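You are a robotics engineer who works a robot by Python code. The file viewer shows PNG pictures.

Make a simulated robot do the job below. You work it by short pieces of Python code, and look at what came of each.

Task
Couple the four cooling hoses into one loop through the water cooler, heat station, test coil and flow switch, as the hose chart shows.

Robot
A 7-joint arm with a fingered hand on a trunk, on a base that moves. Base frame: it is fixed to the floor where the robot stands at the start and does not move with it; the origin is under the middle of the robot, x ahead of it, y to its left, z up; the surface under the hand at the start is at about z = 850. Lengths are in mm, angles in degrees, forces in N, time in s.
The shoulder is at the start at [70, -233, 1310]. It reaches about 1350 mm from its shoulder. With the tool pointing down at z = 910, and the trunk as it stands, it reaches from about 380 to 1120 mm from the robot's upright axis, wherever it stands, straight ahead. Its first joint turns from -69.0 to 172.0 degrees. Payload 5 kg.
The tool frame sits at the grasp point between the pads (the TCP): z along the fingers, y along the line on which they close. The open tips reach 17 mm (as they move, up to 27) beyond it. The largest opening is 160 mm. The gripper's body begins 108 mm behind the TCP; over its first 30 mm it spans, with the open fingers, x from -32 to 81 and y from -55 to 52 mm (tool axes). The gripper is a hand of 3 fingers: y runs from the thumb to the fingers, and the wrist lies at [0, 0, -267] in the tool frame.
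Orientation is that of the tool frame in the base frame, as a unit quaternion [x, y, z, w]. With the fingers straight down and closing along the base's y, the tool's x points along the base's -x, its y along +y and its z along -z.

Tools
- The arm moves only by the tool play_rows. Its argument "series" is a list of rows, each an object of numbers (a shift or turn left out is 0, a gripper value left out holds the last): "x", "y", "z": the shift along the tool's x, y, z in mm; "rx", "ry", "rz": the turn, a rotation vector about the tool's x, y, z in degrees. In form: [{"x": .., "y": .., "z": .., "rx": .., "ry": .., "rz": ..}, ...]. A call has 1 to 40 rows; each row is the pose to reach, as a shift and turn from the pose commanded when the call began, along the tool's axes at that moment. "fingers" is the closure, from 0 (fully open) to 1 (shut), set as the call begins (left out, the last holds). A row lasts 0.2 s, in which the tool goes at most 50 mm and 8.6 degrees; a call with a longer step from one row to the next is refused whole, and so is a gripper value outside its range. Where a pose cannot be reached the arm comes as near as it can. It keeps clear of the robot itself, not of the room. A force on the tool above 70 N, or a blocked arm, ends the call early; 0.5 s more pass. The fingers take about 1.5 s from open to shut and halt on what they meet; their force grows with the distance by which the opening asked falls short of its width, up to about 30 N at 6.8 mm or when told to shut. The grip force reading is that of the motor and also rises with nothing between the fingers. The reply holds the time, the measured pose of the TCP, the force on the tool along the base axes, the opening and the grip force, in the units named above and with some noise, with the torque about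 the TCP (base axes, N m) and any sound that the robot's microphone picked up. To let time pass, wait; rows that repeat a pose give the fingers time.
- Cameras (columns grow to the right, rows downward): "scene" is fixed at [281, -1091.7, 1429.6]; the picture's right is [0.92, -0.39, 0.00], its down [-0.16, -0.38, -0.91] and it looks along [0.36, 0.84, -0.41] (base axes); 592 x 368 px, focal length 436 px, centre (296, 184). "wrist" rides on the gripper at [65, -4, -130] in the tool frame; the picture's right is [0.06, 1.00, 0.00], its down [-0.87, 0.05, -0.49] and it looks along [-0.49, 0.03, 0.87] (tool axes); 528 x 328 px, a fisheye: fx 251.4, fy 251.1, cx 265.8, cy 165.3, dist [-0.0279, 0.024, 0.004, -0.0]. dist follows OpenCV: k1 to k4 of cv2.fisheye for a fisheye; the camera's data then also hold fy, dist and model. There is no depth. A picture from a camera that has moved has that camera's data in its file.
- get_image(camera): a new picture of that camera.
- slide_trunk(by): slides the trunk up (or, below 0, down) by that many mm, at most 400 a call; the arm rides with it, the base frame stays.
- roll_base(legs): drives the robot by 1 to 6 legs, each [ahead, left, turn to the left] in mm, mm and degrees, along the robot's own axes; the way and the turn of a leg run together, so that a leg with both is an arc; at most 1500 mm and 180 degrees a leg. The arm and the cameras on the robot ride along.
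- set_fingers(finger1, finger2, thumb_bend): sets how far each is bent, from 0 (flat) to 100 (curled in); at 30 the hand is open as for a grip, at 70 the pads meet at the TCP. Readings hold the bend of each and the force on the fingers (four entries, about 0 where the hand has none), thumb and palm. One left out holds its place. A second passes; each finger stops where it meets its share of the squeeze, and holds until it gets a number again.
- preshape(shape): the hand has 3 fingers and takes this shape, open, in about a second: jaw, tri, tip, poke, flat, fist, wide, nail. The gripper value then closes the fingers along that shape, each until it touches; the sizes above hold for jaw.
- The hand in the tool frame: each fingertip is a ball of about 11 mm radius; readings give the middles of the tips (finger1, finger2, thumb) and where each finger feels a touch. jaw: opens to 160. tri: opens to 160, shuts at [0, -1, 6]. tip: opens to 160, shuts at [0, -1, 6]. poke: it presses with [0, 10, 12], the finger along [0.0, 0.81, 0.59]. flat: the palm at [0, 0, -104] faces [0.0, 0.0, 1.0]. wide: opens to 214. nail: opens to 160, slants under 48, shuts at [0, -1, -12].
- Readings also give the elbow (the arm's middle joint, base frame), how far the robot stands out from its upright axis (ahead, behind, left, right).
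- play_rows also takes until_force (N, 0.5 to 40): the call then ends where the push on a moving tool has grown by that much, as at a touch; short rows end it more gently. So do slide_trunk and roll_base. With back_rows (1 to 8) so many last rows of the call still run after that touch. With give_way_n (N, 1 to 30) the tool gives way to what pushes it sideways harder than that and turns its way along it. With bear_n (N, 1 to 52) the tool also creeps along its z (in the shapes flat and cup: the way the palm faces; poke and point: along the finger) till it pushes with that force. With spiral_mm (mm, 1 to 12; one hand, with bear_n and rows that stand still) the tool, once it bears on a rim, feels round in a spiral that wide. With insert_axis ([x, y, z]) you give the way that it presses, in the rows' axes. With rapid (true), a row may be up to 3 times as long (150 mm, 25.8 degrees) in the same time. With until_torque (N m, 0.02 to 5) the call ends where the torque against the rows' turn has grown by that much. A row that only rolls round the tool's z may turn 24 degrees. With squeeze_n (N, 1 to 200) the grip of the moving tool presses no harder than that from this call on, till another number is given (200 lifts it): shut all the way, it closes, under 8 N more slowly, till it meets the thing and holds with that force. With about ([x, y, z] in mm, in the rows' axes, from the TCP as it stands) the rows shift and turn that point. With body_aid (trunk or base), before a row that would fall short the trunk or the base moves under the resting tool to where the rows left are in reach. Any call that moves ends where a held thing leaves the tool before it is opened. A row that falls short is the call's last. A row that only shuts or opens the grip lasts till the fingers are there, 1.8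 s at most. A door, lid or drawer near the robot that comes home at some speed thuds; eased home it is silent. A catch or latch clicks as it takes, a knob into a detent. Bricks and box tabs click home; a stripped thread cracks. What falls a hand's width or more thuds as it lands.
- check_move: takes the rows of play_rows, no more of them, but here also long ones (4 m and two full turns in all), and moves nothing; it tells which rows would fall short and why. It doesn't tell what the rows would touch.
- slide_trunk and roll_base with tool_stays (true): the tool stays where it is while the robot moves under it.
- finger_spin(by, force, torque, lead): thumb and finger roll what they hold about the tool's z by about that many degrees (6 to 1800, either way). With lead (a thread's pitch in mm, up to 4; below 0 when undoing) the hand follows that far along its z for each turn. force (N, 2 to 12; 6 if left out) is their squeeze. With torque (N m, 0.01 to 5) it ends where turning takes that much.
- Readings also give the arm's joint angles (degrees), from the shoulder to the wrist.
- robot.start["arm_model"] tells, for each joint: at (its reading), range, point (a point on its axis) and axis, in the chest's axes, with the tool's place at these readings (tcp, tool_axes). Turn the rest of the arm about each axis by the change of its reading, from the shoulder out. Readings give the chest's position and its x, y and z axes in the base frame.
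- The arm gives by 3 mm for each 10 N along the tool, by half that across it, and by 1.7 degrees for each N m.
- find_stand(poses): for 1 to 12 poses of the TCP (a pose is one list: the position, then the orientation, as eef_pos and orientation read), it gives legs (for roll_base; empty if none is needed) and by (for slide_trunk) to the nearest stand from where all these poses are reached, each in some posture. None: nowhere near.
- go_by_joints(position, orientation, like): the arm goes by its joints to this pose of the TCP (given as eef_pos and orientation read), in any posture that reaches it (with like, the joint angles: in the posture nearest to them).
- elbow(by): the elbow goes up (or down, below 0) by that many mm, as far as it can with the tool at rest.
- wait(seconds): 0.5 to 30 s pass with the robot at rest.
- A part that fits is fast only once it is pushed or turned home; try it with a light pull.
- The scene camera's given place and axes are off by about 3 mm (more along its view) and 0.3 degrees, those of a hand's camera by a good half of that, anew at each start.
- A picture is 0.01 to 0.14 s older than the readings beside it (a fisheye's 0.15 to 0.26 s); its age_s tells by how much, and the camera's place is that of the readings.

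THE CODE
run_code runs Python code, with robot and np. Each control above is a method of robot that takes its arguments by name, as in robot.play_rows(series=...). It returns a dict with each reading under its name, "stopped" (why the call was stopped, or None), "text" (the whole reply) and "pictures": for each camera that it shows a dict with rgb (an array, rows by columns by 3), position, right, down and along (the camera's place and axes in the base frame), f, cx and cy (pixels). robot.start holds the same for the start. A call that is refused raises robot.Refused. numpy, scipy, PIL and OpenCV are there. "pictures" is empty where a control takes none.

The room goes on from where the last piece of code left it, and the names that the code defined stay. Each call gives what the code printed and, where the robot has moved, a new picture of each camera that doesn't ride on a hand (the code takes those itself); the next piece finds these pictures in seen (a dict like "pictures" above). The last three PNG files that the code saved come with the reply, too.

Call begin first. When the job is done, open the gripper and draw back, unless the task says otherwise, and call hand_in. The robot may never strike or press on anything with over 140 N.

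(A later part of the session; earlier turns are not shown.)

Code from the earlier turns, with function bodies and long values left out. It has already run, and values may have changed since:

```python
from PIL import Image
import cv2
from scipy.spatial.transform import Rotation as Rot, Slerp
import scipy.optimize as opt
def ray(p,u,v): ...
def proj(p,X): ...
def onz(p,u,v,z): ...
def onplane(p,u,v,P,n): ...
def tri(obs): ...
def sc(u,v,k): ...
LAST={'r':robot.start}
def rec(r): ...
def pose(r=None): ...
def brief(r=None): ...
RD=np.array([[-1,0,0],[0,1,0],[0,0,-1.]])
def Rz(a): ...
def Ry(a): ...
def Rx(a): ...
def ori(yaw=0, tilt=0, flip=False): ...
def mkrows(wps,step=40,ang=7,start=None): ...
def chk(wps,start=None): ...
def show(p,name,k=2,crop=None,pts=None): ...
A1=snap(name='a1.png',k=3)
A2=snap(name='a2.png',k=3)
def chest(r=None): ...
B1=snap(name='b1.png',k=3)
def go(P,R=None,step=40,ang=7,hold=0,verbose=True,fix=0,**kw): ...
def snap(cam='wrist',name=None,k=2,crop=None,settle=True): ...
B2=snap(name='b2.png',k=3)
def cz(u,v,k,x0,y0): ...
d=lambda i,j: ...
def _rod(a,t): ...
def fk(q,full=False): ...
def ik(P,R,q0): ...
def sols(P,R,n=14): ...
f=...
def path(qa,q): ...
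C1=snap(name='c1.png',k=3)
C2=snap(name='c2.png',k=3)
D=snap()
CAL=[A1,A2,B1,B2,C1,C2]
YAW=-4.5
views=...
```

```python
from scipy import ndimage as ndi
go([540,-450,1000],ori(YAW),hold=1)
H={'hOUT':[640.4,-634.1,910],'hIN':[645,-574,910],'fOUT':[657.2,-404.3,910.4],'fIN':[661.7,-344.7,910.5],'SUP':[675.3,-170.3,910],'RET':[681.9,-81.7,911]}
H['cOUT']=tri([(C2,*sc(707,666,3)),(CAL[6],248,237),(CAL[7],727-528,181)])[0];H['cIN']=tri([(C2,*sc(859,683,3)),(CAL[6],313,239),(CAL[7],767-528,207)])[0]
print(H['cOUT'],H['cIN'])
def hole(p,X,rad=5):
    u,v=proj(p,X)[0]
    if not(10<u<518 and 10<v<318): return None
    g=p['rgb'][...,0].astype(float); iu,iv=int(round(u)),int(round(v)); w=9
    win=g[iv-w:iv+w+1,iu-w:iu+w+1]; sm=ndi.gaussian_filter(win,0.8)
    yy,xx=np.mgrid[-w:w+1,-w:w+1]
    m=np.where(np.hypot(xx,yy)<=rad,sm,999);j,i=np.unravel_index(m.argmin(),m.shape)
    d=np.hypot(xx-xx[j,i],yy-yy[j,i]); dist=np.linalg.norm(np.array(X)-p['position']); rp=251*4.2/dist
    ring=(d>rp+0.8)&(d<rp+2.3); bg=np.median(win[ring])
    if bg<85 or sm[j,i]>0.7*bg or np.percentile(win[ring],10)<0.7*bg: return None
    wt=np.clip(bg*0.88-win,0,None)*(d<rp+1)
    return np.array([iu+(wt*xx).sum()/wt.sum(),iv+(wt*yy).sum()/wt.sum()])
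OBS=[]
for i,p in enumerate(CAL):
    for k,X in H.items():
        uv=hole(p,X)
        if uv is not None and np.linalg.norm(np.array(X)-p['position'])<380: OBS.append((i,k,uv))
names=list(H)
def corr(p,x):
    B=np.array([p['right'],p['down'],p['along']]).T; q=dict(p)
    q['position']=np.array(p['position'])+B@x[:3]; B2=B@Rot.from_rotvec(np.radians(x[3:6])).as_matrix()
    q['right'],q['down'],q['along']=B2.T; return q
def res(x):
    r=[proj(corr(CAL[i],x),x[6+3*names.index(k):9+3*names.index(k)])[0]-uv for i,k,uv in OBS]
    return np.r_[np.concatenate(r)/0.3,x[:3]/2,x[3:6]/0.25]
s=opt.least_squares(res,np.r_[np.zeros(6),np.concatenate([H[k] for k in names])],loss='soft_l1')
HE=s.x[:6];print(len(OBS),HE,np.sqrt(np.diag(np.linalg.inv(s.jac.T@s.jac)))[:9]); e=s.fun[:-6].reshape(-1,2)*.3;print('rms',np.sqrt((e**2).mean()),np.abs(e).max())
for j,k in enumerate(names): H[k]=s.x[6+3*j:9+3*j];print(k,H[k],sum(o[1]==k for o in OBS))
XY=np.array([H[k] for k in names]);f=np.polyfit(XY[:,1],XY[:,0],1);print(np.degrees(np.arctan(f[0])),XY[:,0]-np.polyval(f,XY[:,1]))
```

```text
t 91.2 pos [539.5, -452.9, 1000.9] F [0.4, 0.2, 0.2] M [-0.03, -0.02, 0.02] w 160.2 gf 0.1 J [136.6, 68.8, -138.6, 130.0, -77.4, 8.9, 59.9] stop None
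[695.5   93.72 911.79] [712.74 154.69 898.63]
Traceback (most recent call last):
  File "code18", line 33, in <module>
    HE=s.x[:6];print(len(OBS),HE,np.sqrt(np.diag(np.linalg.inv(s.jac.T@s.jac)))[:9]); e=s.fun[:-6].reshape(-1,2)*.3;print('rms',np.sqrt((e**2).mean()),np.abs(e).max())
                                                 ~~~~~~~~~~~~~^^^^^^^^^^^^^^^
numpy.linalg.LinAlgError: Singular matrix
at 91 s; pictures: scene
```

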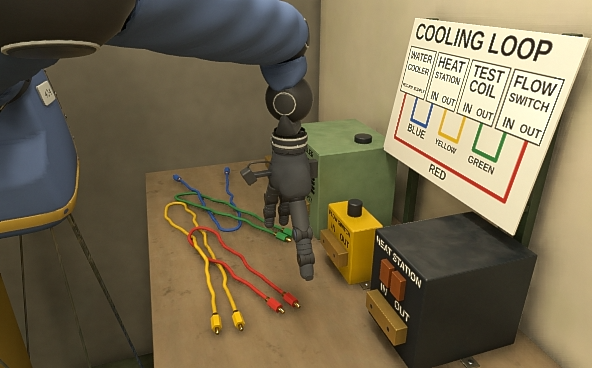

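```python
H['cIN']=np.array([700,153.5,911.])
OBS=[]
for i,p in enumerate(CAL):
    for k,X in H.items():
        uv=hole(p,X)
        if uv is not None and np.linalg.norm(np.array(X)-p['position'])<380: OBS.append((i,k,uv))
print({k:sum(o[1]==k for o in OBS) for k in names})
s=opt.least_squares(res,np.r_[np.zeros(6),np.concatenate([H[k] for k in names])],loss='soft_l1')
HE=s.x[:6];print(len(OBS),HE,np.sqrt(np.diag(np.linalg.pinv(s.jac.T@s.jac)))[:9]); e=s.fun[:-6].reshape(-1,2)*.3;print('rms',np.sqrt((e**2).mean()),np.abs(e).max())
for j,k in enumerate(names): H[k]=s.x[6+3*j:9+3*j];print(k,H[k],sum(o[1]==k for o in OBS))
XY=np.array([H[k] for k in names]);f=np.polyfit(XY[:,1],XY[:,0],1);print(np.degrees(np.arctan(f[0])),XY[:,0]-np.polyval(f,XY[:,1]))
for p in CAL[5:9]:
    P,R=p['tcp'];print(R.T@(p['position']-P),R.T@p['along'])
```

```text
{'hOUT': 5, 'hIN': 5, 'fOUT': 8, 'fIN': 9, 'SUP': 8, 'RET': 3, 'cOUT': 6, 'cIN': 0}
44 [ 2.22  1.62  0.58  0.16 -0.26  0.02] [0.38 1.24 1.96 0.1  0.07 0.03 0.62 0.46 2.34]
rms 0.5970819405750368 1.7529783335046434
hOUT [ 640.29 -632.2   910.3 ] 5
hIN [ 645.4  -572.45  909.9 ] 5
fOUT [ 658.45 -402.82  910.28] 8
fIN [ 663.2  -343.46  910.59] 9
SUP [ 676.84 -169.85  909.52] 8
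RET [685.08 -80.46 908.03] 3
cOUT [699.4   94.53 908.49] 6
cIN [718.64 186.22 885.07] 0
5.104233871954806 [ 1.91  1.67 -0.42 -0.97 -2.85 -2.59 -3.9   7.15]
[  64.11   -4.06 -131.48] [-0.49  0.03  0.87]
[  67.5    -4.16 -130.83] [-0.49  0.03  0.87]
[  65.13   -3.59 -131.37] [-0.49  0.03  0.87]
[  66.47   -5.81 -130.36] [-0.49  0.03  0.87]
at 91 s; pictures: none, as the robot has not moved
```

```python
r=robot.get_image(camera='wrist');print([k for k in r],r['text'])
H['cIN']=onz(CAL[6],313,239,910);print(H['cIN'],onz(C2,*sc(859,683,3),910),onz(CAL[7],767-528,207,910))
for i,p in enumerate(CAL):
    if 'tcp' in p:
        P,R=p['tcp'];B=R.T@np.array([p['right'],p['down'],p['along']]).T
        if i==0:B0=B
        print(i,R.T@(p['position']-P),np.degrees(Rot.from_matrix(B@B0.T).as_rotvec()),[(k,(proj(corr(p,HE),H[k])[0]-uv).round(1).tolist()) for j,k,uv in OBS if j==i])
```

```text
['stopped', 'text', 'taken', 'pictures'] taken
[701.11 153.07 910.  ] [702.81 152.84 910.  ] [703.13 149.36 910.  ]
0 [  66.56   -5.7  -130.77] [ 0. -0.  0.] []
1 [  64.66   -3.3  -131.17] [ 0.05  0.13 -0.16] []
2 [  64.83   -2.53 -132.62] [ 0.07  0.16 -0.25] [('fOUT', [-0.3, -1.1]), ('fIN', [-0.5, -0.7])]
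3 [  66.24   -3.38 -131.25] [ 0.19  0.08 -0.07] [('hOUT', [-0.2, 0.5]), ('fOUT', [0.1, 1.0]), ('SUP', [0.2, 0.5])]
4 [  65.92   -4.   -130.04] [ 0.08 -0.02 -0.19] [('SUP', [0.4, 0.3]), ('RET', [-0.0, 0.1])]
5 [  64.11   -4.06 -131.48] [ 0.15  0.25 -0.09] [('cOUT', [0.9, -0.5])]
6 [  67.5    -4.16 -130.83] [ 0.07 -0.08 -0.05] [('SUP', [-0.1, -0.0]), ('cOUT', [-0.0, 0.7])]
7 [  65.13   -3.59 -131.37] [ 0.01 -0.02 -0.21] [('SUP', [-0.3, -0.0]), ('RET', [-0.0, 0.1]), ('cOUT', [-1.2, -0.2])]
8 [  66.47   -5.81 -130.36] [ 0.19  0.07 -0.13] [('RET', [-0.1, -0.5]), ('cOUT', [0.1, -0.1])]
9 [  65.2    -4.99 -131.1 ] [ 0.11 -0.01 -0.12] [('fOUT', [0.2, -0.8]), ('fIN', [-0.2, -0.6])]
10 [  65.56   -3.97 -130.85] [ 0.2  -0.01 -0.15] [('fOUT', [1.6, -0.2]), ('fIN', [1.1, -0.2]), ('SUP', [0.9, -0.8]), ('cOUT', [0.2, 0.0])]
11 [  65.72   -5.96 -131.36] [ 0.13  0.1  -0.19] [('fIN', [0.6, -0.0]), ('SUP', [0.1, -0.7]), ('cOUT', [-0.1, 0.1])]
12 [  65.82   -3.98 -131.18] [0.08 0.03 0.02] [('hOUT', [0.7, 0.6]), ('hIN', [1.8, 0.2]), ('fOUT', [1.6, 0.4]), ('fIN', [1.2, 0.6])]
13 [  66.48   -1.99 -131.61] [ 0.1  -0.11 -0.32] [('hOUT', [-0.3, 0.0]), ('hIN', [-0.3, 0.1]), ('fOUT', [-0.8, 0.1]), ('fIN', [-1.1, 0.3]), ('SUP', [-0.9, -0.1])]
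14 [  65.28   -3.66 -128.9 ] [ 0.02  0.07 -0.21] [('hIN', [-0.4, 0.7]), ('fOUT', [-0.3, 0.7]), ('fIN', [-0.3, 1.0]), ('SUP', [-0.5, 0.4])]
15 [  64.58   -3.48 -130.93] [ 0.09  0.03 -0.22] [('hOUT', [0.1, -0.7]), ('hIN', [0.3, -0.6]), ('fIN', [1.1, -0.2])]
16 [  65.92   -4.84 -131.85] [ 0.03  0.02 -0.32] [('hOUT', [-0.3, -0.3]), ('hIN', [-0.4, -0.1]), ('fOUT', [0.1, -0.4]), ('fIN', [0.0, 0.0])]
at 91 s; pictures: none, as the robot has not moved
```

```python
OBS=[]
for i,p in enumerate(CAL):
    for k,X in H.items():
        uv=hole(p,X)
        if uv is not None and np.linalg.norm(np.array(X)-p['position'])<380: OBS.append((i,k,uv))
print({k:sum(o[1]==k for o in OBS) for k in names})
CAL0=list(CAL)
PC=np.mean([p['tcp'][1].T@(p['position']-p['tcp'][0]) for p in CAL0],0)
BC=Rot.from_matrix([p['tcp'][1].T@np.array([p['right'],p['down'],p['along']]).T for p in CAL0]).mean().as_matrix()
print(PC,BC)
def blend(p,a,b):
    q=dict(p);P,R=p['tcp'];q['position']=(1-a)*np.array(p['position'])+a*(P+R@PC)
    B=np.array([p['right'],p['down'],p['along']]).T
    B=B@Rot.from_rotvec(b*Rot.from_matrix(B.T@R@BC).as_rotvec()).as_matrix(); q['right'],q['down'],q['along']=B.T;return q
for a,b in [(0,0),(.5,0),(1,0),(0,1),(.5,.5),(1,1)]:
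    CAL=[blend(p,a,b) for p in CAL0]
    s=opt.least_squares(res,np.r_[np.zeros(6),np.concatenate([H[k] for k in names])],loss='soft_l1')
    e=s.fun[:-6].reshape(-1,2)*.3;print(a,b,'rms',np.sqrt((e**2).mean()).round(2),s.x[:6],s.x[8::3])
CAL=CAL0
```

```text
{'hOUT': 5, 'hIN': 5, 'fOUT': 8, 'fIN': 9, 'SUP': 8, 'RET': 3, 'cOUT': 5, 'cIN': 0}
[  65.65   -4.08 -131.04] [[ 0.06 -0.87 -0.49]
 [ 1.    0.05  0.03]
 [ 0.   -0.49  0.87]]
0 0 rms 0.6 [ 2.11  1.55  0.57  0.17 -0.26  0.03] [910.26 909.84 910.25 910.55 909.47 907.99 908.8  896.47]
0.5 0 rms 0.51 [ 2.07  2.22  1.09  0.17 -0.28  0.06] [909.83 910.13 910.01 910.01 909.34 907.89 908.72 914.27]
1 0 rms 0.54 [ 1.82  2.85  1.42  0.14 -0.29  0.11] [909.59 910.82 909.75 909.6  909.24 908.19 909.24 948.33]
0 1 rms 0.58 [ 0.94  0.93  0.24  0.03 -0.24  0.08] [910.05 910.63 910.23 910.42 909.93 908.24 908.95 876.88]
0.5 0.5 rms 0.43 [ 1.45  2.02  0.96  0.13 -0.26  0.07] [909.69 910.51 909.94 909.96 909.36 907.94 908.89 919.06]
1 1 rms 0.42 [ 0.95  2.53  0.91  0.06 -0.26  0.11] [909.88 911.2  910.   909.89 909.62 908.25 909.44 961.05]
at 91 s; pictures: none, as the robot has not moved
```

```python
def hole(p,X,rad=5):
    u,v=proj(p,X)[0]
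    if not(10<u<518 and 10<v<318): return None
    g=p['rgb'][...,0].astype(float); iu,iv=int(round(u)),int(round(v)); w=12
    if iv-w<0 or iu-w<0 or iv+w>=328 or iu+w>=528: return None
    win=g[iv-w:iv+w+1,iu-w:iu+w+1]; sm=ndi.gaussian_filter(win,0.8)
    yy,xx=np.mgrid[-w:w+1,-w:w+1]
    m=np.where(np.hypot(xx,yy)<=rad,sm,999);j,i=np.unravel_index(m.argmin(),m.shape)
    d=np.hypot(xx-xx[j,i],yy-yy[j,i]); dist=np.linalg.norm(np.array(X)-p['position']); rp=251*4.2/dist
    ring=(d>rp+0.8)&(d<rp+2.3); bg=np.median(win[ring])
    if bg<55 or sm[j,i]>0.7*bg or np.percentile(win[ring],10)<0.7*bg: return None
    wt=np.clip(bg*0.88-win,0,None)*(d<rp+1)
    return np.array([iu+(wt*xx).sum()/wt.sum(),iv+(wt*yy).sum()/wt.sum()])
CAL=[blend(p,.7,.7) for p in CAL0]
OBS=[]
for i,p in enumerate(CAL):
    for k,X in H.items():
        uv=hole(corr(p,HE),X)
        if uv is not None and np.linalg.norm(np.array(X)-p['position'])<380: OBS.append((i,k,uv))
print({k:sum(o[1]==k for o in OBS) for k in names})
s=opt.least_squares(res,np.r_[np.zeros(6),np.concatenate([H[k] for k in names])],loss='soft_l1')
HE=s.x[:6];e=s.fun[:-6].reshape(-1,2)*.3;print(HE,'rms',np.sqrt((e**2).mean()),np.abs(e).max())
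for j,k in enumerate(names): H[k]=s.x[6+3*j:9+3*j];print(k,H[k])
XY=np.array([H[k] for k in names]);f=np.polyfit(XY[:,1],XY[:,0],1);print(np.degrees(np.arctan(f[0])),XY[:,0]-np.polyval(f,XY[:,1]))
def cam(p): return corr(blend(p,.7,.7),HE)
go([570,-300,950],ori(0),fingers=0.85)
go([590,-310,885],ori(0),hold=1)
r=go([590,-310,860],ori(0),step=2,until_force=3); print(r['text'])
```

```text
{'hOUT': 5, 'hIN': 5, 'fOUT': 8, 'fIN': 9, 'SUP': 9, 'RET': 6, 'cOUT': 5, 'cIN': 5}
[ 1.06  2.    0.76  0.05 -0.23  0.07] rms 0.43205412748169564 1.2259713434976336
hOUT [ 641.48 -633.83  909.76]
hIN [ 645.31 -573.81  911.07]
fOUT [ 659.66 -404.53  910.11]
fIN [ 664.59 -345.01  910.13]
SUP [ 678.59 -170.48  909.74]
RET [686.56 -80.85 909.31]
cOUT [700.15  93.72 909.4 ]
cIN [704.52 153.34 909.94]
4.637114418478619 [ 0.4  -0.64 -0.02  0.08 -0.08  0.62  0.06 -0.42]
t 92.7 pos [568.3, -297.9, 949.8] F [-0.3, -0.1, 0.0] M [-0.02, 0.0, 0.01] w 85.6 gf 0.1 J [119.4, 51.6, -128.3, 131.6, -67.9, 3.3, 74.5] stop None
t 93.8 pos [590.8, -306.8, 885.3] F [0.3, -0.7, -0.1] M [-0.02, 0.01, -0.01] w 25.7 gf 0.1 J [110.5, 52.0, -126.6, 126.1, -66.5, -1.5, 69.6] stop None
t 96.4 pos [592.0, -311.2, 867.0] F [-0.4, 0.8, 1.0] M [-0.04, -0.02, 0.0] w 23.9 gf 0.0 J [108.8, 52.2, -126.9, 125.4, -65.8, -3.0, 68.7] stop stopped in row 11: the force on the tool changed by as much as was asked; the commanded pose now lies on the row's line, as far along as the tool got
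  off by 7.4 0.3 ["stopped in row 11: the force on the tool changed by as much as was asked; the commanded pose now lies on the row's line, as far along as the tool got"]
clock: 96.4
eef_pos: [592.0, -311.2, 867.0]
orientation: [-0.002, 1.0, 0.001, -0.001]
ft_force: [-0.4, 0.8, 1.0]
moment: [-0.04, -0.02, 0.0]
gripper_width: 23.9
gripper_force: 0.0
shape: jaw
bend: [64.0, 64.0, 64.0]
finger forces: [0.0, 0.1, 0.0, 0.1, 1.4, 0.0]
fingertips: [[15.5, 23.2, 6.7], [-15.1, 22.7, 5.8], [-0.3, -23.8, 5.1]]
touch: [-, -, [-1.9, -27.1, 18.8]]
joint angles: [108.8, 52.2, -126.9, 125.4, -65.8, -3.0, 68.7]
elbow: [424.7, -661.0, 1408.9]
joints allow a turn about the tool's z of: [100.0, -240.0]
trunk travel left (down, up): [-703.0, 237.0]
robot x, y, heading: [1.8, -3.3, 0.0]
stands out: [662.0, 280.0, 280.0, 760.0]
chest position: [4.7, -6.2, 1311.7]
chest axes: [[1.0, 0.0, -0.0038], [0.0, 1.0, 0.0046], [0.0038, -0.0046, 1.0]]
stopped in row 11: the force on the tool changed by as much as was asked; the commanded pose now lies on the row's line, as far along as the tool got
at 96 s; pictures: scene
```

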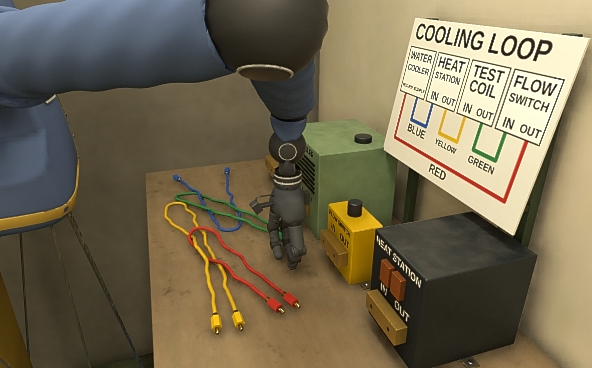

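```python
YAW=-4.6
go([590,-311,920],ori(0))
go([600,-372,925],ori(YAW),hold=1,fingers=0.6)
def vis(p):
    q=cam(p); out=[]
    for k in ('fOUT','fIN'):
        uv=hole(q,H[k]); out.append(uv)
    return out
P0,R0=pose();cmd=np.zeros(3)
for d in [(0,0,0),(0,0,0),(0,1,0),(0,1,0),(0,1,0),(0,-3,0),(-3,0,0),(3,0,0),(0,0,3),(0,0,-3),(0,10,0),(0,-10,0)]:
    rec(robot.play_rows(series=[dict(x=d[0],y=d[1],z=d[2])]*2)); cmd+=d
    p=snap(); P,R=pose(); uv=vis(p)
    print(cmd,'read',R0.T@(P-P0),'cam',R0.T@(p['position']-P0)-PC,np.round(uv[0],1) if uv[0] is not None else None,np.round(uv[1],1) if uv[1] is not None else None,LAST['r']['orientation'])
```

```text
t 97.3 pos [587.6, -311.2, 922.1] F [0.0, 0.0, -0.3] M [0.0, -0.02, 0.02] w 24.4 gf 0.1 J [113.2, 53.3, -125.1, 127.8, -69.1, 0.6, 70.8] stop None
t 98.4 pos [599.2, -374.3, 923.7] F [-0.3, 0.3, 0.4] M [0.02, 0.01, -0.01] w 62.9 gf 0.0 J [115.5, 58.7, -127.0, 124.6, -71.0, 2.0, 66.5] stop None
[0. 0. 0.] read [ 0.1  -0.01 -0.  ] cam [0.4  1.43 0.91] [227.4 214.9] None [0.038, 0.999, -0.002, 0.001]
[0. 0. 0.] read [ 0.11  0.09 -0.  ] cam [0.4  1.43 0.91] None None [0.038, 0.999, -0.002, 0.001]
[0. 1. 0.] read [-0.04  0.71  1.4 ] cam [-1.83  2.4   0.31] [225.6 213.6] [303.5 217.5] [0.038, 0.999, -0.002, 0.001]
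[0. 2. 0.] read [-1.27  3.1  -0.11] cam [-1.18  3.05 -0.4 ] [223.5 213.2] [301.7 217.2] [0.038, 0.999, -0.002, 0.001]
[0. 3. 0.] read [-0.12  3.71 -2.21] cam [ 0.03  4.55 -1.7 ] [222.5 212.3] [300.4 216.4] [0.038, 0.999, -0.002, 0.001]
[0. 0. 0.] read [-1.76  0.54  0.3 ] cam [-2.35  2.23 -1.09] [226.3 212.4] [303.7 216.3] [0.038, 0.999, -0.002, 0.001]
[-3.  0.  0.] read [-3.43  1.06 -0.7 ] cam [-3.89  3.05 -1.09] [225.4 210.4] [303.4 214.4] [0.038, 0.999, -0.002, 0.001]
[0. 0. 0.] read [-0.85  2.07 -0.71] cam [-1.03  2.44 -0.29] [225.7 213.1] [303.4 216.9] [0.038, 0.999, -0.002, 0.001]
[0. 0. 3.] read [0.64 0.45 0.4 ] cam [-0.93  2.43  0.71] [225.7 215.3] None [0.038, 0.999, -0.002, 0.001]
[0. 0. 0.] read [-0.65  1.95 -0.61] cam [ 0.26  0.93 -1.29] [225.9 213.1] [303.5 216.9] [0.038, 0.999, -0.002, 0.001]
[ 0. 10.  0.] read [-0.36 11.06  0.46] cam [-0.57 11.02 -0.53] [214.7 211.9] [292.5 216.3] [0.039, 0.999, -0.003, 0.0]
[0. 0. 0.] read [-0.45  0.64 -0.3 ] cam [-0.33  1.08 -0.49] None None [0.039, 0.999, -0.003, 0.0]
at 112 s; pictures: scene
```

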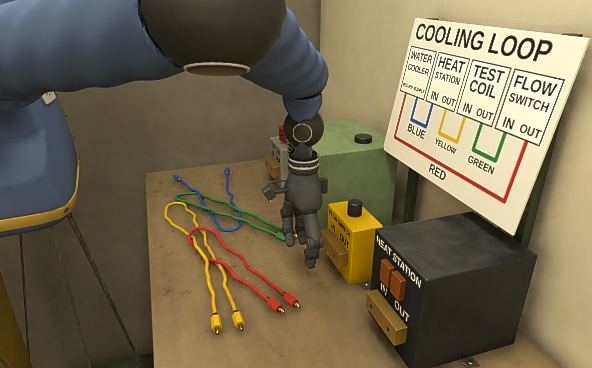

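```python
CMD={'P':pose()[0],'R':pose()[1]}
def rang(A,B): return np.degrees(np.linalg.norm(Rot.from_matrix(A.T@B).as_rotvec()))
def sync(): CMD['P'],CMD['R']=pose()
def notes(r):
    keys=('clock','eef_pos','orientation','ft_force','mean force','moment','gripper_','shape','bend','finger forces','fingertips','touch','joint','elbow','trunk travel','robot x','stands out','chest')
    return [l for l in r['text'].split('\n') if not l.startswith(keys)]
def play(wps,step=40,ang=7,hold=0,gain=0.3,**kw):
    rows=mkrows(wps,step,ang,start=(CMD['P'],CMD['R'])); rows+= [rows[-1]]*hold
    assert len(rows)<=40,len(rows)
    r=rec(robot.play_rows(series=rows,**kw)); P,R=pose()
    Pt=np.array(wps[-1][0],float);Rt=wps[-1][1]
    if r['stopped'] or np.linalg.norm(P-Pt)>7 or rang(R,Rt)>3 or 'bear_n' in kw or 'give_way_n' in kw: sync()
    else:
        CMD['P']=Pt+gain*(P-Pt); CMD['R']=Rt@Rot.from_rotvec(gain*Rot.from_matrix(Rt.T@R).as_rotvec()).as_matrix()
    n=notes(r)
    if n: print('  NOTE',n)
    return r
def go(P,R=None,step=40,ang=7,hold=0,verbose=True,gain=0.3,**kw):
    P=np.array(P,float)
    if R is None: R=CMD['R']
    while True:
        n=max(np.ceil(np.linalg.norm(P-CMD['P'])/step),np.ceil(rang(CMD['R'],R)/ang))
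        if n+hold<=39: r=play([(P,R)],step,ang,hold,gain,**kw);break
        f=36/n; Rm=CMD['R']@Rot.from_rotvec(f*Rot.from_matrix(CMD['R'].T@R).as_rotvec()).as_matrix()
        r=play([(CMD['P']+f*(P-CMD['P']),Rm)],step,ang,0,0,**kw)
        if r['stopped'] or notes(r): break
    if verbose: brief()
    return r
def rel(d,step=5,hold=1,**kw): return go(CMD['P']+np.array(d,float),CMD['R'],step=step,hold=hold,gain=0,**kw)
def grip(f,n=3,**kw):
    r=rec(robot.play_rows(series=[{}]*n,fingers=f,**kw)); 
    if notes(r): print('  NOTE',notes(r))
    return r
def fing():
    r=LAST['r'];print('w',r['gripper_width'],'gf',r['gripper_force'],'tips',r['fingertips'],'ff',r['finger forces'],'touch',r.get('touch'),'F',r['ft_force'])
def snap(camn='wrist',name=None,k=2,crop=None,settle=True):
    if settle and camn=='wrist': rec(robot.wait(seconds=0.5))
    r=robot.get_image(camera=camn); p=r['pictures'][camn]
    if camn=='wrist':
        p['tcp']=pose(); p=cam(p); p['cmd']=(CMD['P'].copy(),CMD['R'].copy())
    if name: show(p,name,k,crop)
    return p
q=cam(CAL0[8]); print(onz(q,1458-1056,27,858),onz(q,1423-1056,35,858))
go([560,-350,1000],ori(0))
go([560,200,1000],ori(30))
go([600,268,925],ori(72),hold=1)
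E=snap(name='e.png',k=3)
```

```text
[608.27 287.22 858.  ] [596.12 242.07 858.  ]
t 113.2 pos [559.5, -349.7, 1000.9] F [-0.6, 1.0, -0.3] M [-0.04, 0.03, -0.03] w 62.9 gf 0.0 J [122.6, 59.8, -123.7, 131.7, -76.0, 8.5, 68.6] stop None
t 116.6 pos [560.7, 201.9, 1000.4] F [-0.1, -0.1, 0.7] M [0.0, -0.04, 0.01] w 63.1 gf 0.0 J [111.8, 0.1, -106.7, 110.6, -66.9, 14.7, 80.2] stop None
t 119.0 pos [601.1, 268.2, 925.8] F [0.1, 0.2, 0.4] M [-0.06, -0.01, 0.02] w 63.1 gf 0.1 J [110.0, -8.6, -115.3, 99.2, -58.8, 15.1, 35.6] stop None
at 120 s; pictures: scene, e.png
```

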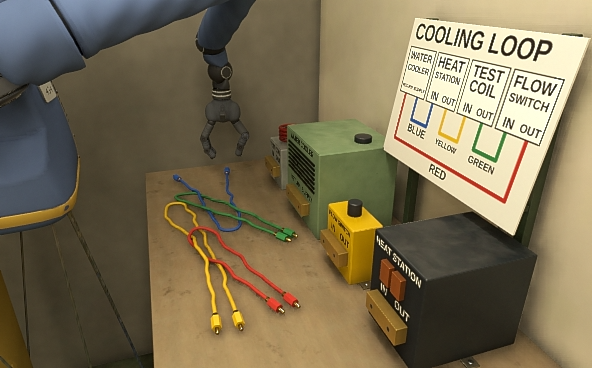

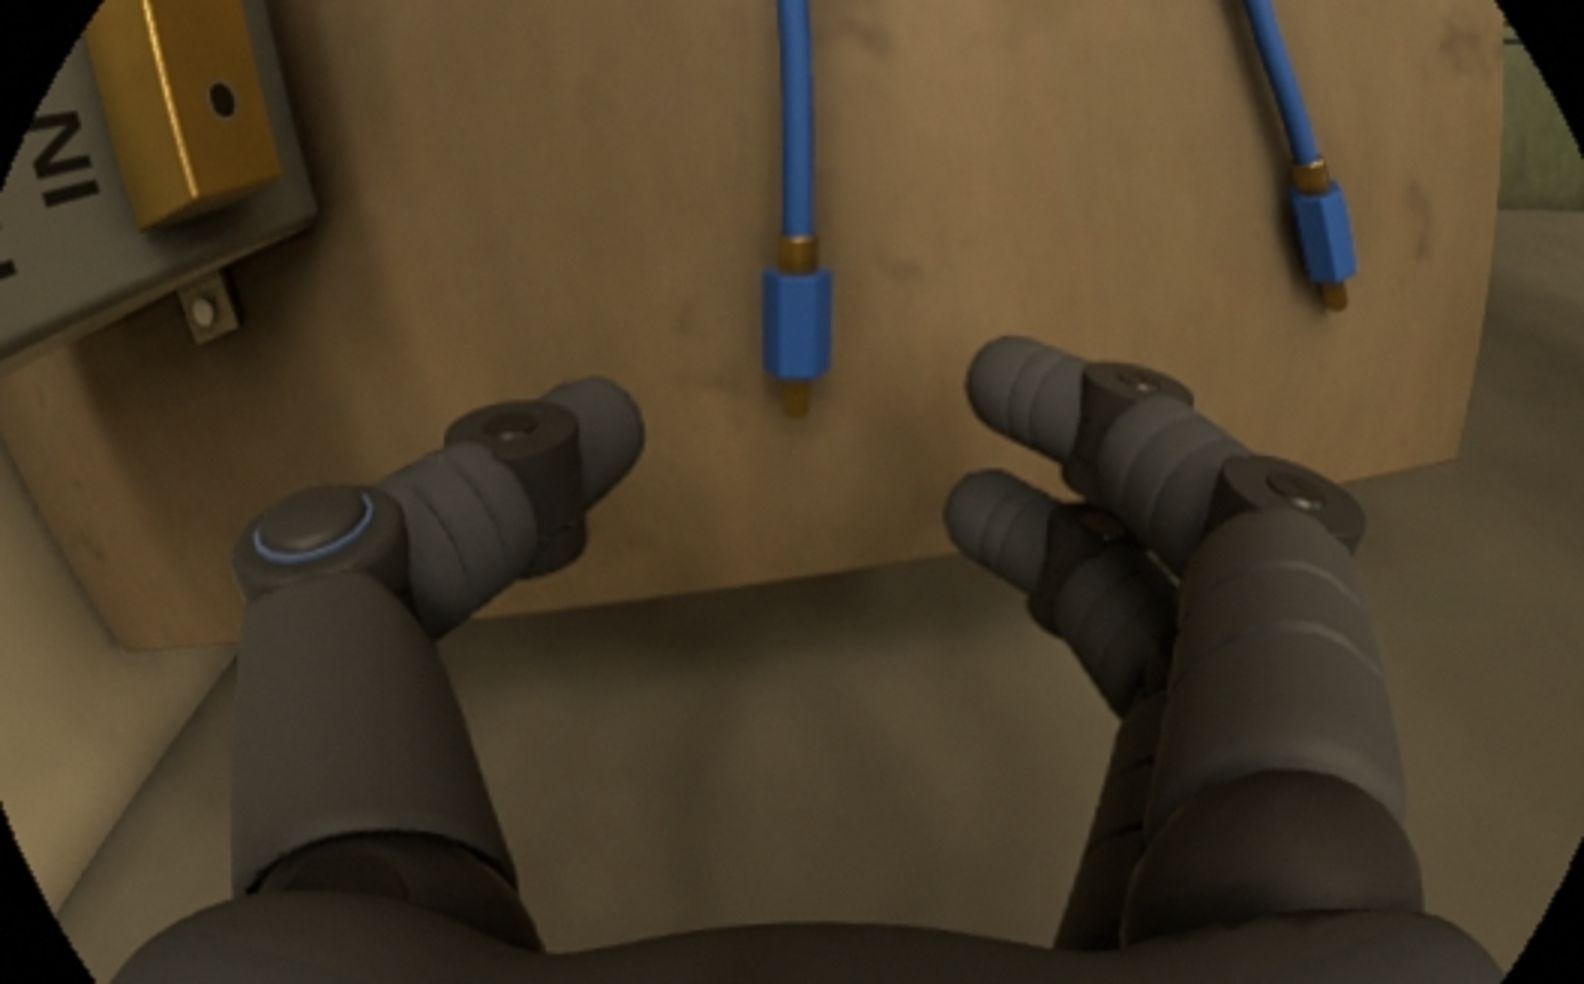

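```python
from scipy.spatial import ConvexHull
LB,RB,LF,RF,LN,RN=28.,9.,10.,4.6,14.,3.4
def frame(yaw,pitch=0,roll=0): return Rz(yaw)@Ry(-pitch)@Rx(roll)
def prism(O,F,x0,x1,r,n):
    a=np.arange(n)*2*np.pi/n
    return O+np.array([[x,r*np.cos(t),r*np.sin(t)] for x in (x0,x1) for t in a])@F.T
def sdpoly(uv,G):
    e=ConvexHull(uv).equations; return (G@e[:,:2].T+e[:,2]).max(1)
def cscore(rgb,col):
    a=rgb.astype(float)+4; R,G,B=a[...,0],a[...,1],a[...,2]; S=R+G+B
    if col=='b': return np.clip(((B-R)/S+0.2)/0.55,0,1)
    if col=='g': return np.clip(((G-R)/S+0.1)/0.38,0,1)
    if col=='r': return np.clip(((R-G)/S-0.12)/0.38,0,1)
    if col=='y': return np.clip(((R+G-2*B)/S-0.45)/0.3,0,1)
def fingermask(rgb):
    a=rgb.astype(float)+2; mx=a.max(2);mn=a.min(2)
    m=((mx-mn)/mx<0.3)&(mx<130)
    m=ndi.binary_opening(m,iterations=2); return ndi.binary_dilation(m,iterations=2)
def fitplug(ps,col,O,yaw,pitch=0,roll=0,free=False,sig=None,thr=None):
    if isinstance(ps,dict): ps=[ps]
    x=np.array([*O,yaw,pitch,roll],float); x0=x.copy()
    sig=np.array(sig if sig is not None else ([20,20,4,20,15,30] if free else [30,30,.3,30,.5,4]),float)
    for blur,rad in [(4,16),(1.5,7),(0.55,4)]:
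        D=[]
        for p in ps:
            sc_=cscore(p['rgb'],col); 
            if blur>1: sc_=ndi.gaussian_filter((sc_>0.5)*1.,blur)
            yy,xx=np.mgrid[0:sc_.shape[0],0:sc_.shape[1]];G=np.stack([xx.ravel(),yy.ravel()],1).astype(float)
            F=frame(*x[3:]); sd=sdpoly(proj(p,prism(x[:3],F,-LB,0,RB,6)),G)
            sh=sdpoly(proj(p,prism(x[:3],F,-LB-45,-LB,RF,10)),G)
            sel=(sd<rad)&(sh>(1.5 if blur<1 else -9))&~fingermask(p['rgb']).ravel()
            if col=='y' and blur<1: sel&=(sdpoly(proj(p,prism(x[:3],F,0,LN,RN,10)),G)>1.5)|(sd<-1)
            D.append((p,G[sel],sc_.ravel()[sel]))
        def rs(x):
            F=frame(*x[3:]);V=prism(x[:3],F,-LB,0,RB,6)
            o=[(1/(1+np.exp(np.clip(sdpoly(proj(p,V),G)/(blur*0.6+0.1),-30,30)))-s)/0.25 for p,G,s in D]
            return np.r_[np.concatenate(o),(x-x0)/sig*(1 if blur<1 else 3)]
        s=opt.least_squares(rs,x,loss='soft_l1',x_scale=[1,1,1,3,3,10],diff_step=None,max_nfev=30);x=s.x
    return x
def overlay(p,x,k=6,half=45,extra=None):
    F=frame(*x[3:]);c=proj(p,x[:3]-F[:,0]*10)[0]; x0,y0=max(int(c[0]-half),0),max(int(c[1]-half),0)
    im=show(p,None,k,(x0,y0,x0+2*half,y0+2*half),extra)
    for V in (prism(x[:3],F,-LB,0,RB,6),prism(x[:3],F,-LB-LF,-LB,RF,12),prism(x[:3],F,0,LN,RN,12)):
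        uv=(proj(p,V)-[x0,y0]+.5)*k-.5; cv2.polylines(im,[uv[ConvexHull(uv).vertices].round().astype(np.int32)],True,(255,255,255),1)
    out=np.zeros((2*half*k,2*half*k,3),np.uint8);out[:im.shape[0],:im.shape[1]]=im;return out
def save(ims,name='o.png'): Image.fromarray(np.hstack(ims)).save(name)
O=onz(E,*sc(797,375,3),858)
xb2=fitplug(E,'b',O,73);print(xb2)
xb1=fitplug(E,'b',onz(E,*sc(1332,280,3),858),100);print(xb1)
xr=fitplug([cam(B2)],'r',[511,-458,858],-70);print(xr)
xr=fitplug([cam(B2),cam(B1),cam(CAL0[12]),cam(CAL0[15])],'r',[511,-458,858],-70,free=True);print(xr)
save([overlay(E,xb2),overlay(E,xb1),overlay(cam(B2),xr)])
```

```text
[602.11 275.5  857.96  75.04  -0.07   0.38]
[427.6  278.53 857.99 102.51  -0.04 -12.81]
[ 513.08 -457.71  858.44  -71.18   -0.19    9.01]
[ 513.16 -458.09  859.74  -71.3     1.09    4.45]
at 120 s; pictures: o.png
```

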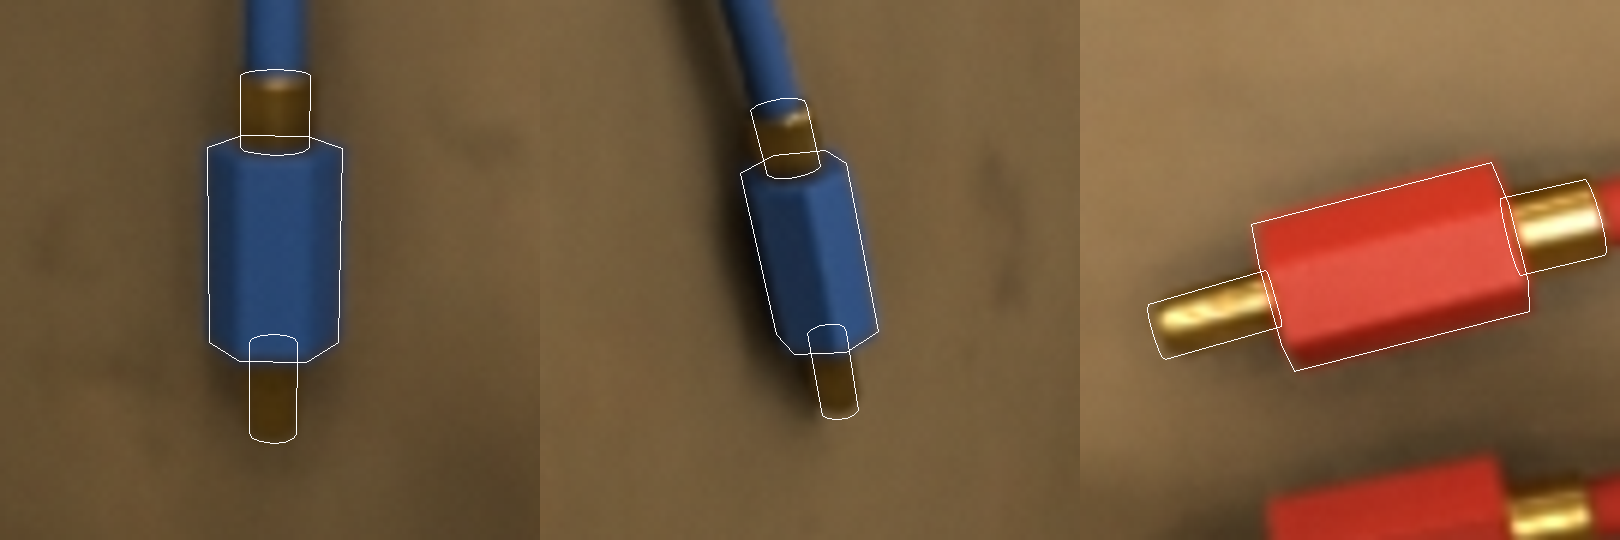

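```python
def approach(x,back=24,f=0.79,side=0,z=880):
    a=frame(x[3])[:,0]; b=frame(x[3])[:,1]; P=x[:3]-back*a+side*b; P[2]=z
    return go(P,ori(x[3]),step=20,hold=2,fingers=f)
approach(xb2)
E=snap(); x=fitplug(E,'b',xb2[:3],xb2[3]); print(x, 'in tool',CMD['R'].T@(x[:3]-CMD['P']))
r=rel([0,0,-18],step=1.5,hold=0,until_force=2.5); fing()
E2=snap()
grip(1.0,6); fing()
E3=snap()
rel([0,0,25],step=5); fing()
E4=snap()
save([show(e,None,3,(180,40,350,230)) for e in (E2,E3,E4)])
```

```text
t 120.9 pos [595.3, 251.6, 880.7] F [-0.2, 0.5, 0.7] M [0.0, -0.03, -0.01] w 32.7 gf 0.1 J [107.5, -8.5, -118.4, 100.1, -56.7, 11.7, 32.8] stop None
[600.84 275.12 858.24  74.56  -0.32   0.62] in tool [-23.55   1.01  21.97]
  NOTE ["stopped in row 11: the force on the tool changed by as much as was asked; the commanded pose now lies on the row's line, as far along as the tool got"]
t 124.0 pos [597.0, 252.8, 868.2] F [0.3, -0.1, -0.2] M [0.01, 0.02, 0.02] w 32.8 gf 0.0 J [106.5, -8.8, -119.0, 99.6, -56.5, 11.0, 32.5] stop stopped in row 11: the force on the tool changed by as much as was asked; the commanded pose now lies on the row's line, as far along as the tool got
w 32.8 gf 0.0 tips [[14.9, 26.3, 6.1], [-14.3, 26.8, 6.1], [-0.1, -29.4, 4.4]] ff [0.0, 0.0, 0.0, 0.0, 0.3, 0.0] touch [None, None, [1.1, -31.8, 19.2]] F [0.3, -0.1, -0.2]
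w 9.9 gf 4.4 tips [[15.3, 13.2, 6.9], [-15.0, 16.2, 6.4], [0.4, -16.6, 4.6]] ff [1.7, 3.9, 0.0, 0.0, 5.2, 0.0] touch [[14.9, 5.0, 9.0], [-15.2, 8.7, 11.4], [-0.2, -9.4, 9.7]] F [-0.6, 0.1, 1.3]
  NOTE ['stopped in row 5: the held thing left the tool; the commanded pose is now the measured one']
t 128.2 pos [595.4, 252.0, 882.0] F [-0.1, 0.6, 0.5] M [-0.02, 0.02, 0.01] w 0.4 gf 16.0 J [107.3, -8.3, -118.0, 100.2, -57.2, 11.6, 32.7] stop stopped in row 5: the held thing left the tool; the commanded pose is now the measured one
w 0.4 gf 16.0 tips [[15.2, 7.4, 5.2], [-15.1, 9.3, 6.1], [-0.4, -11.4, 3.4]] ff [0.1, 0.0, 0.1, 0.1, 0.0, 0.0] touch None F [-0.1, 0.6, 0.5]
at 129 s; pictures: scene, o.png
```

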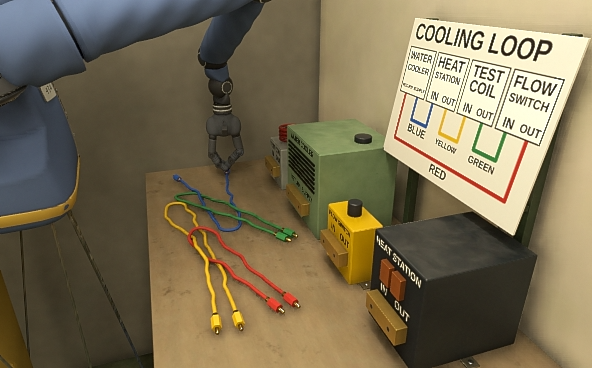

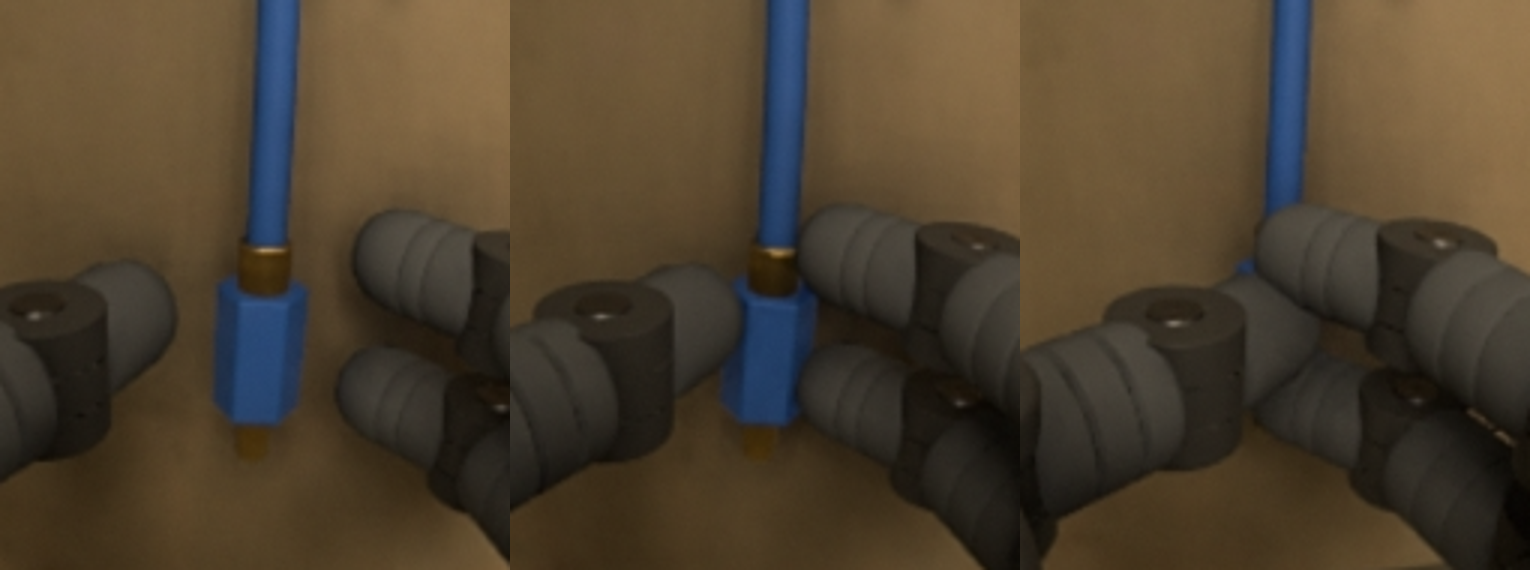

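```python
rel([0,0,25],step=15)
rec(robot.preshape(shape='nail')); grip(0.8,6); fing()
E=snap(); x=fitplug(E,'b',xb2[:3],xb2[3]); print(x)
approach(x,f=0.8,z=868)
E=snap(); x=fitplug(E,'b',x[:3],x[3]); print(x, 'in tool',CMD['R'].T@(x[:3]-CMD['P']))
r=rel([0,0,-26],step=1.5,hold=0,until_force=2.5); fing()
E2=snap()
save([overlay(E,x),show(E2,None,3,(180,50,350,230))])
```

```text
t 129.8 pos [593.1, 251.5, 908.9] F [0.4, -0.5, 0.1] M [0.01, 0.01, 0.02] w 0.4 gf 30.3 J [108.9, -7.6, -116.4, 101.1, -58.3, 12.9, 33.1] stop None
w 32.0 gf 0.0 tips [[15.2, 25.5, -12.1], [-15.0, 26.3, -12.3], [-0.1, -27.8, -13.2]] ff [0.1, 0.0, 0.1, 0.0, 0.0, 0.0] touch None F [-0.5, -0.1, 0.4]
[600.66 275.37 858.02  75.35  -0.2    0.35]
t 135.6 pos [591.0, 250.8, 869.1] F [-0.1, -0.7, 0.3] M [-0.02, 0.02, 0.03] w 32.0 gf 0.1 J [106.4, -8.6, -118.7, 100.3, -56.7, 10.6, 32.5] stop None
[600.6  275.12 858.65  74.67  -0.26   0.03] in tool [-24.41  -0.99   9.67]
  NOTE ["stopped in row 16: the force on the tool changed by as much as was asked; the commanded pose now lies on the row's line, as far along as the tool got"]
t 139.7 pos [594.0, 251.7, 849.9] F [-0.1, -1.4, 1.1] M [-0.03, 0.03, 0.0] w 32.2 gf 0.0 J [104.8, -9.0, -119.7, 99.2, -56.3, 9.5, 31.8] stop stopped in row 16: the force on the tool changed by as much as was asked; the commanded pose now lies on the row's line, as far along as the tool got
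w 32.2 gf 0.0 tips [[15.2, 25.5, -12.1], [-15.0, 26.3, -12.3], [-0.1, -27.8, -13.2]] ff [0.4, 0.2, 0.0, 0.0, 0.0, 0.0] touch [[16.3, 19.8, -0.9], None, None] F [-0.1, -1.4, 1.1]
at 140 s; pictures: scene, o.png
```

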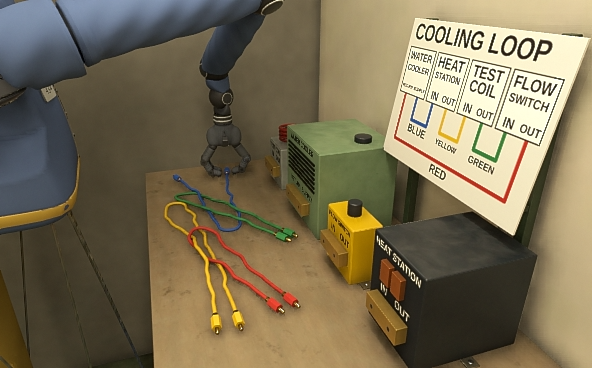

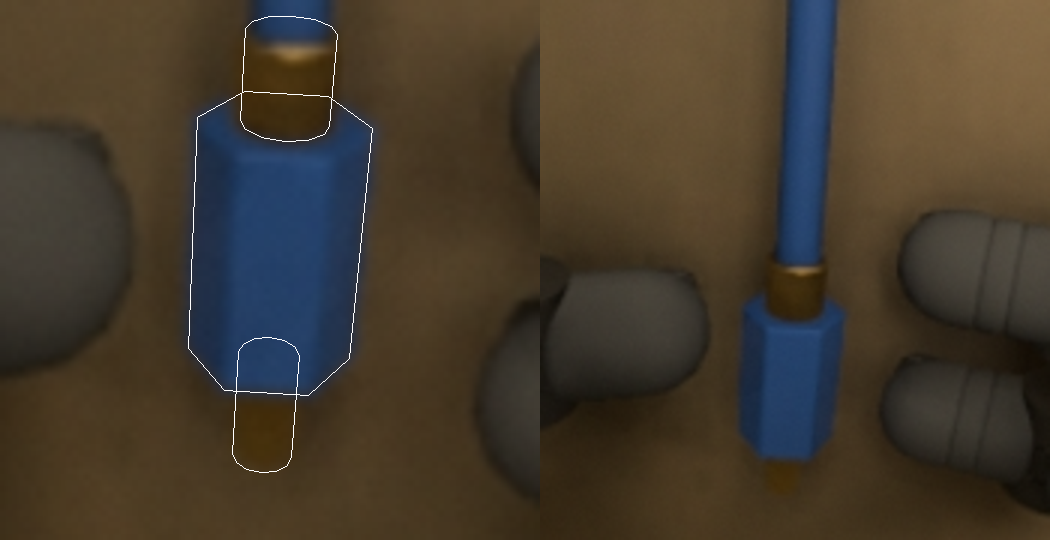

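```python
r=rec(robot.play_rows(series=[{}]*8,fingers=1.0,squeeze_n=8,bear_n=3)); print(notes(r)); sync(); brief(); fing()
E3=snap(); fing()
rel([0,0,24],step=6); fing()
E4=snap()
save([show(e,None,3,(180,40,350,230)) for e in (E3,E4)])
```

```text
[]
t 142.8 pos [594.9, 252.3, 849.1] F [-0.1, -0.1, 2.9] M [0.01, -0.05, 0.01] w 11.8 gf 7.8 J [104.8, -9.1, -119.7, 99.1, -56.3, 9.5, 31.7] stop None
w 11.8 gf 7.8 tips [[15.2, 13.3, -11.8], [-15.3, 16.1, -11.8], [0.8, -19.6, -14.4]] ff [2.4, 4.4, 0.0, 0.1, 7.3, 0.1] touch [[14.2, 5.3, -8.3], [-15.0, 8.5, -9.1], [0.4, -11.1, -9.2]] F [-0.1, -0.1, 2.9]
w 11.8 gf 7.7 tips [[15.2, 13.3, -11.8], [-15.3, 16.1, -11.8], [0.8, -19.6, -14.4]] ff [2.3, 4.4, 0.0, 0.0, 7.2, 0.0] touch [[13.8, 5.9, -9.2], [-14.6, 7.6, -8.8], [-0.4, -10.8, -9.4]] F [0.7, 0.3, 2.4]
t 144.8 pos [595.1, 252.1, 871.0] F [0.7, -0.3, -0.5] M [0.04, -0.02, 0.0] w 6.9 gf 7.4 J [106.2, -8.5, -118.2, 99.9, -57.3, 10.6, 32.0] stop None
w 6.9 gf 7.4 tips [[15.8, 11.5, -12.0], [-15.7, 14.3, -11.4], [0.0, -17.8, -13.0]] ff [1.9, 4.1, 0.0, 0.2, 6.2, 0.1] touch [[13.6, 3.2, -3.3], [-12.1, 5.7, -3.4], [-2.1, -10.2, -3.4]] F [0.7, -0.3, -0.5]
at 145 s; pictures: scene, o.png
```

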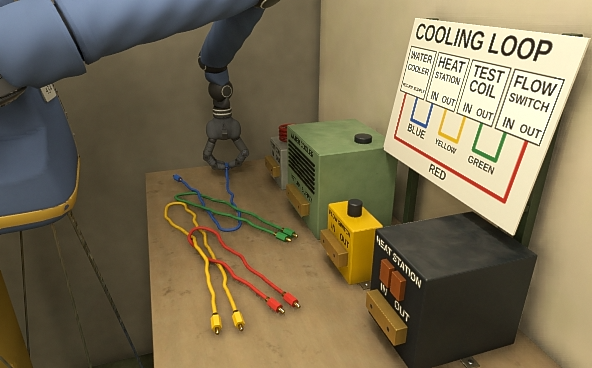

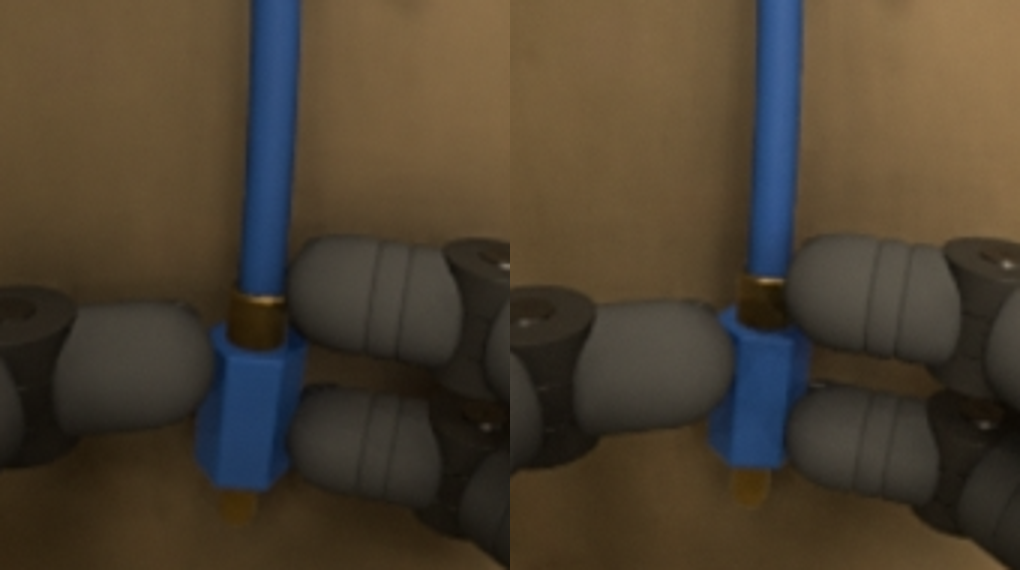

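```python
def toolcam(p):
    q=dict(p); B=BC@Rot.from_rotvec(np.radians(HE[3:6])).as_matrix()
    # frame: x = plug's way (-tool x), y = tool y, z = up (-tool z)
    q['position']=RD@(PC+BC@HE[:3]); q['right'],q['down'],q['along']=(RD@B).T; return q
for i in range(3):
    rec(robot.wait(seconds=2)); fing()
E5=snap()
xs=[fitplug(toolcam(e),'b',[24,-2,6],0,free=True) for e in (E2,E3,E4,E5)]
for x in xs: print(x)
save([overlay(toolcam(e),x,5,40) for e,x in zip((E2,E3,E4,E5),xs)])
```

```text
w 6.8 gf 7.7 tips [[15.8, 11.5, -12.0], [-15.7, 14.3, -11.4], [0.0, -17.8, -13.0]] ff [2.0, 5.0, 0.0, 0.0, 6.6, 0.0] touch [[14.4, 3.9, -2.6], [-11.2, 5.2, -2.4], [-2.6, -10.0, -3.1]] F [-0.6, -0.5, -0.5]
w 6.8 gf 7.9 tips [[15.8, 11.5, -12.0], [-15.7, 14.3, -11.4], [0.0, -17.8, -13.0]] ff [1.9, 5.0, 0.0, 0.0, 6.7, 0.1] touch [[14.4, 3.6, -1.8], [-11.5, 5.6, -2.6], [-2.9, -10.7, -3.3]] F [-0.2, 0.1, -0.4]
w 7.0 gf 8.1 tips [[15.8, 11.5, -12.0], [-15.5, 13.0, -12.2], [0.0, -17.8, -13.0]] ff [1.5, 6.1, 0.0, 0.0, 7.2, 0.1] touch [[14.5, 4.5, -2.5], [-10.5, 6.2, -2.0], [-1.1, -10.6, -2.5]] F [-0.9, -0.4, -0.3]
[23.61 -0.88 10.85 -0.79 -3.5  -0.88]
[20.71 -1.47 14.83 -3.39 -2.51  0.86]
[23.34 -1.24  5.15 -1.39  0.38 -1.41]
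[23.32 -1.83  5.69 -2.23  0.44  0.6 ]
at 152 s; pictures: scene, o.png
```

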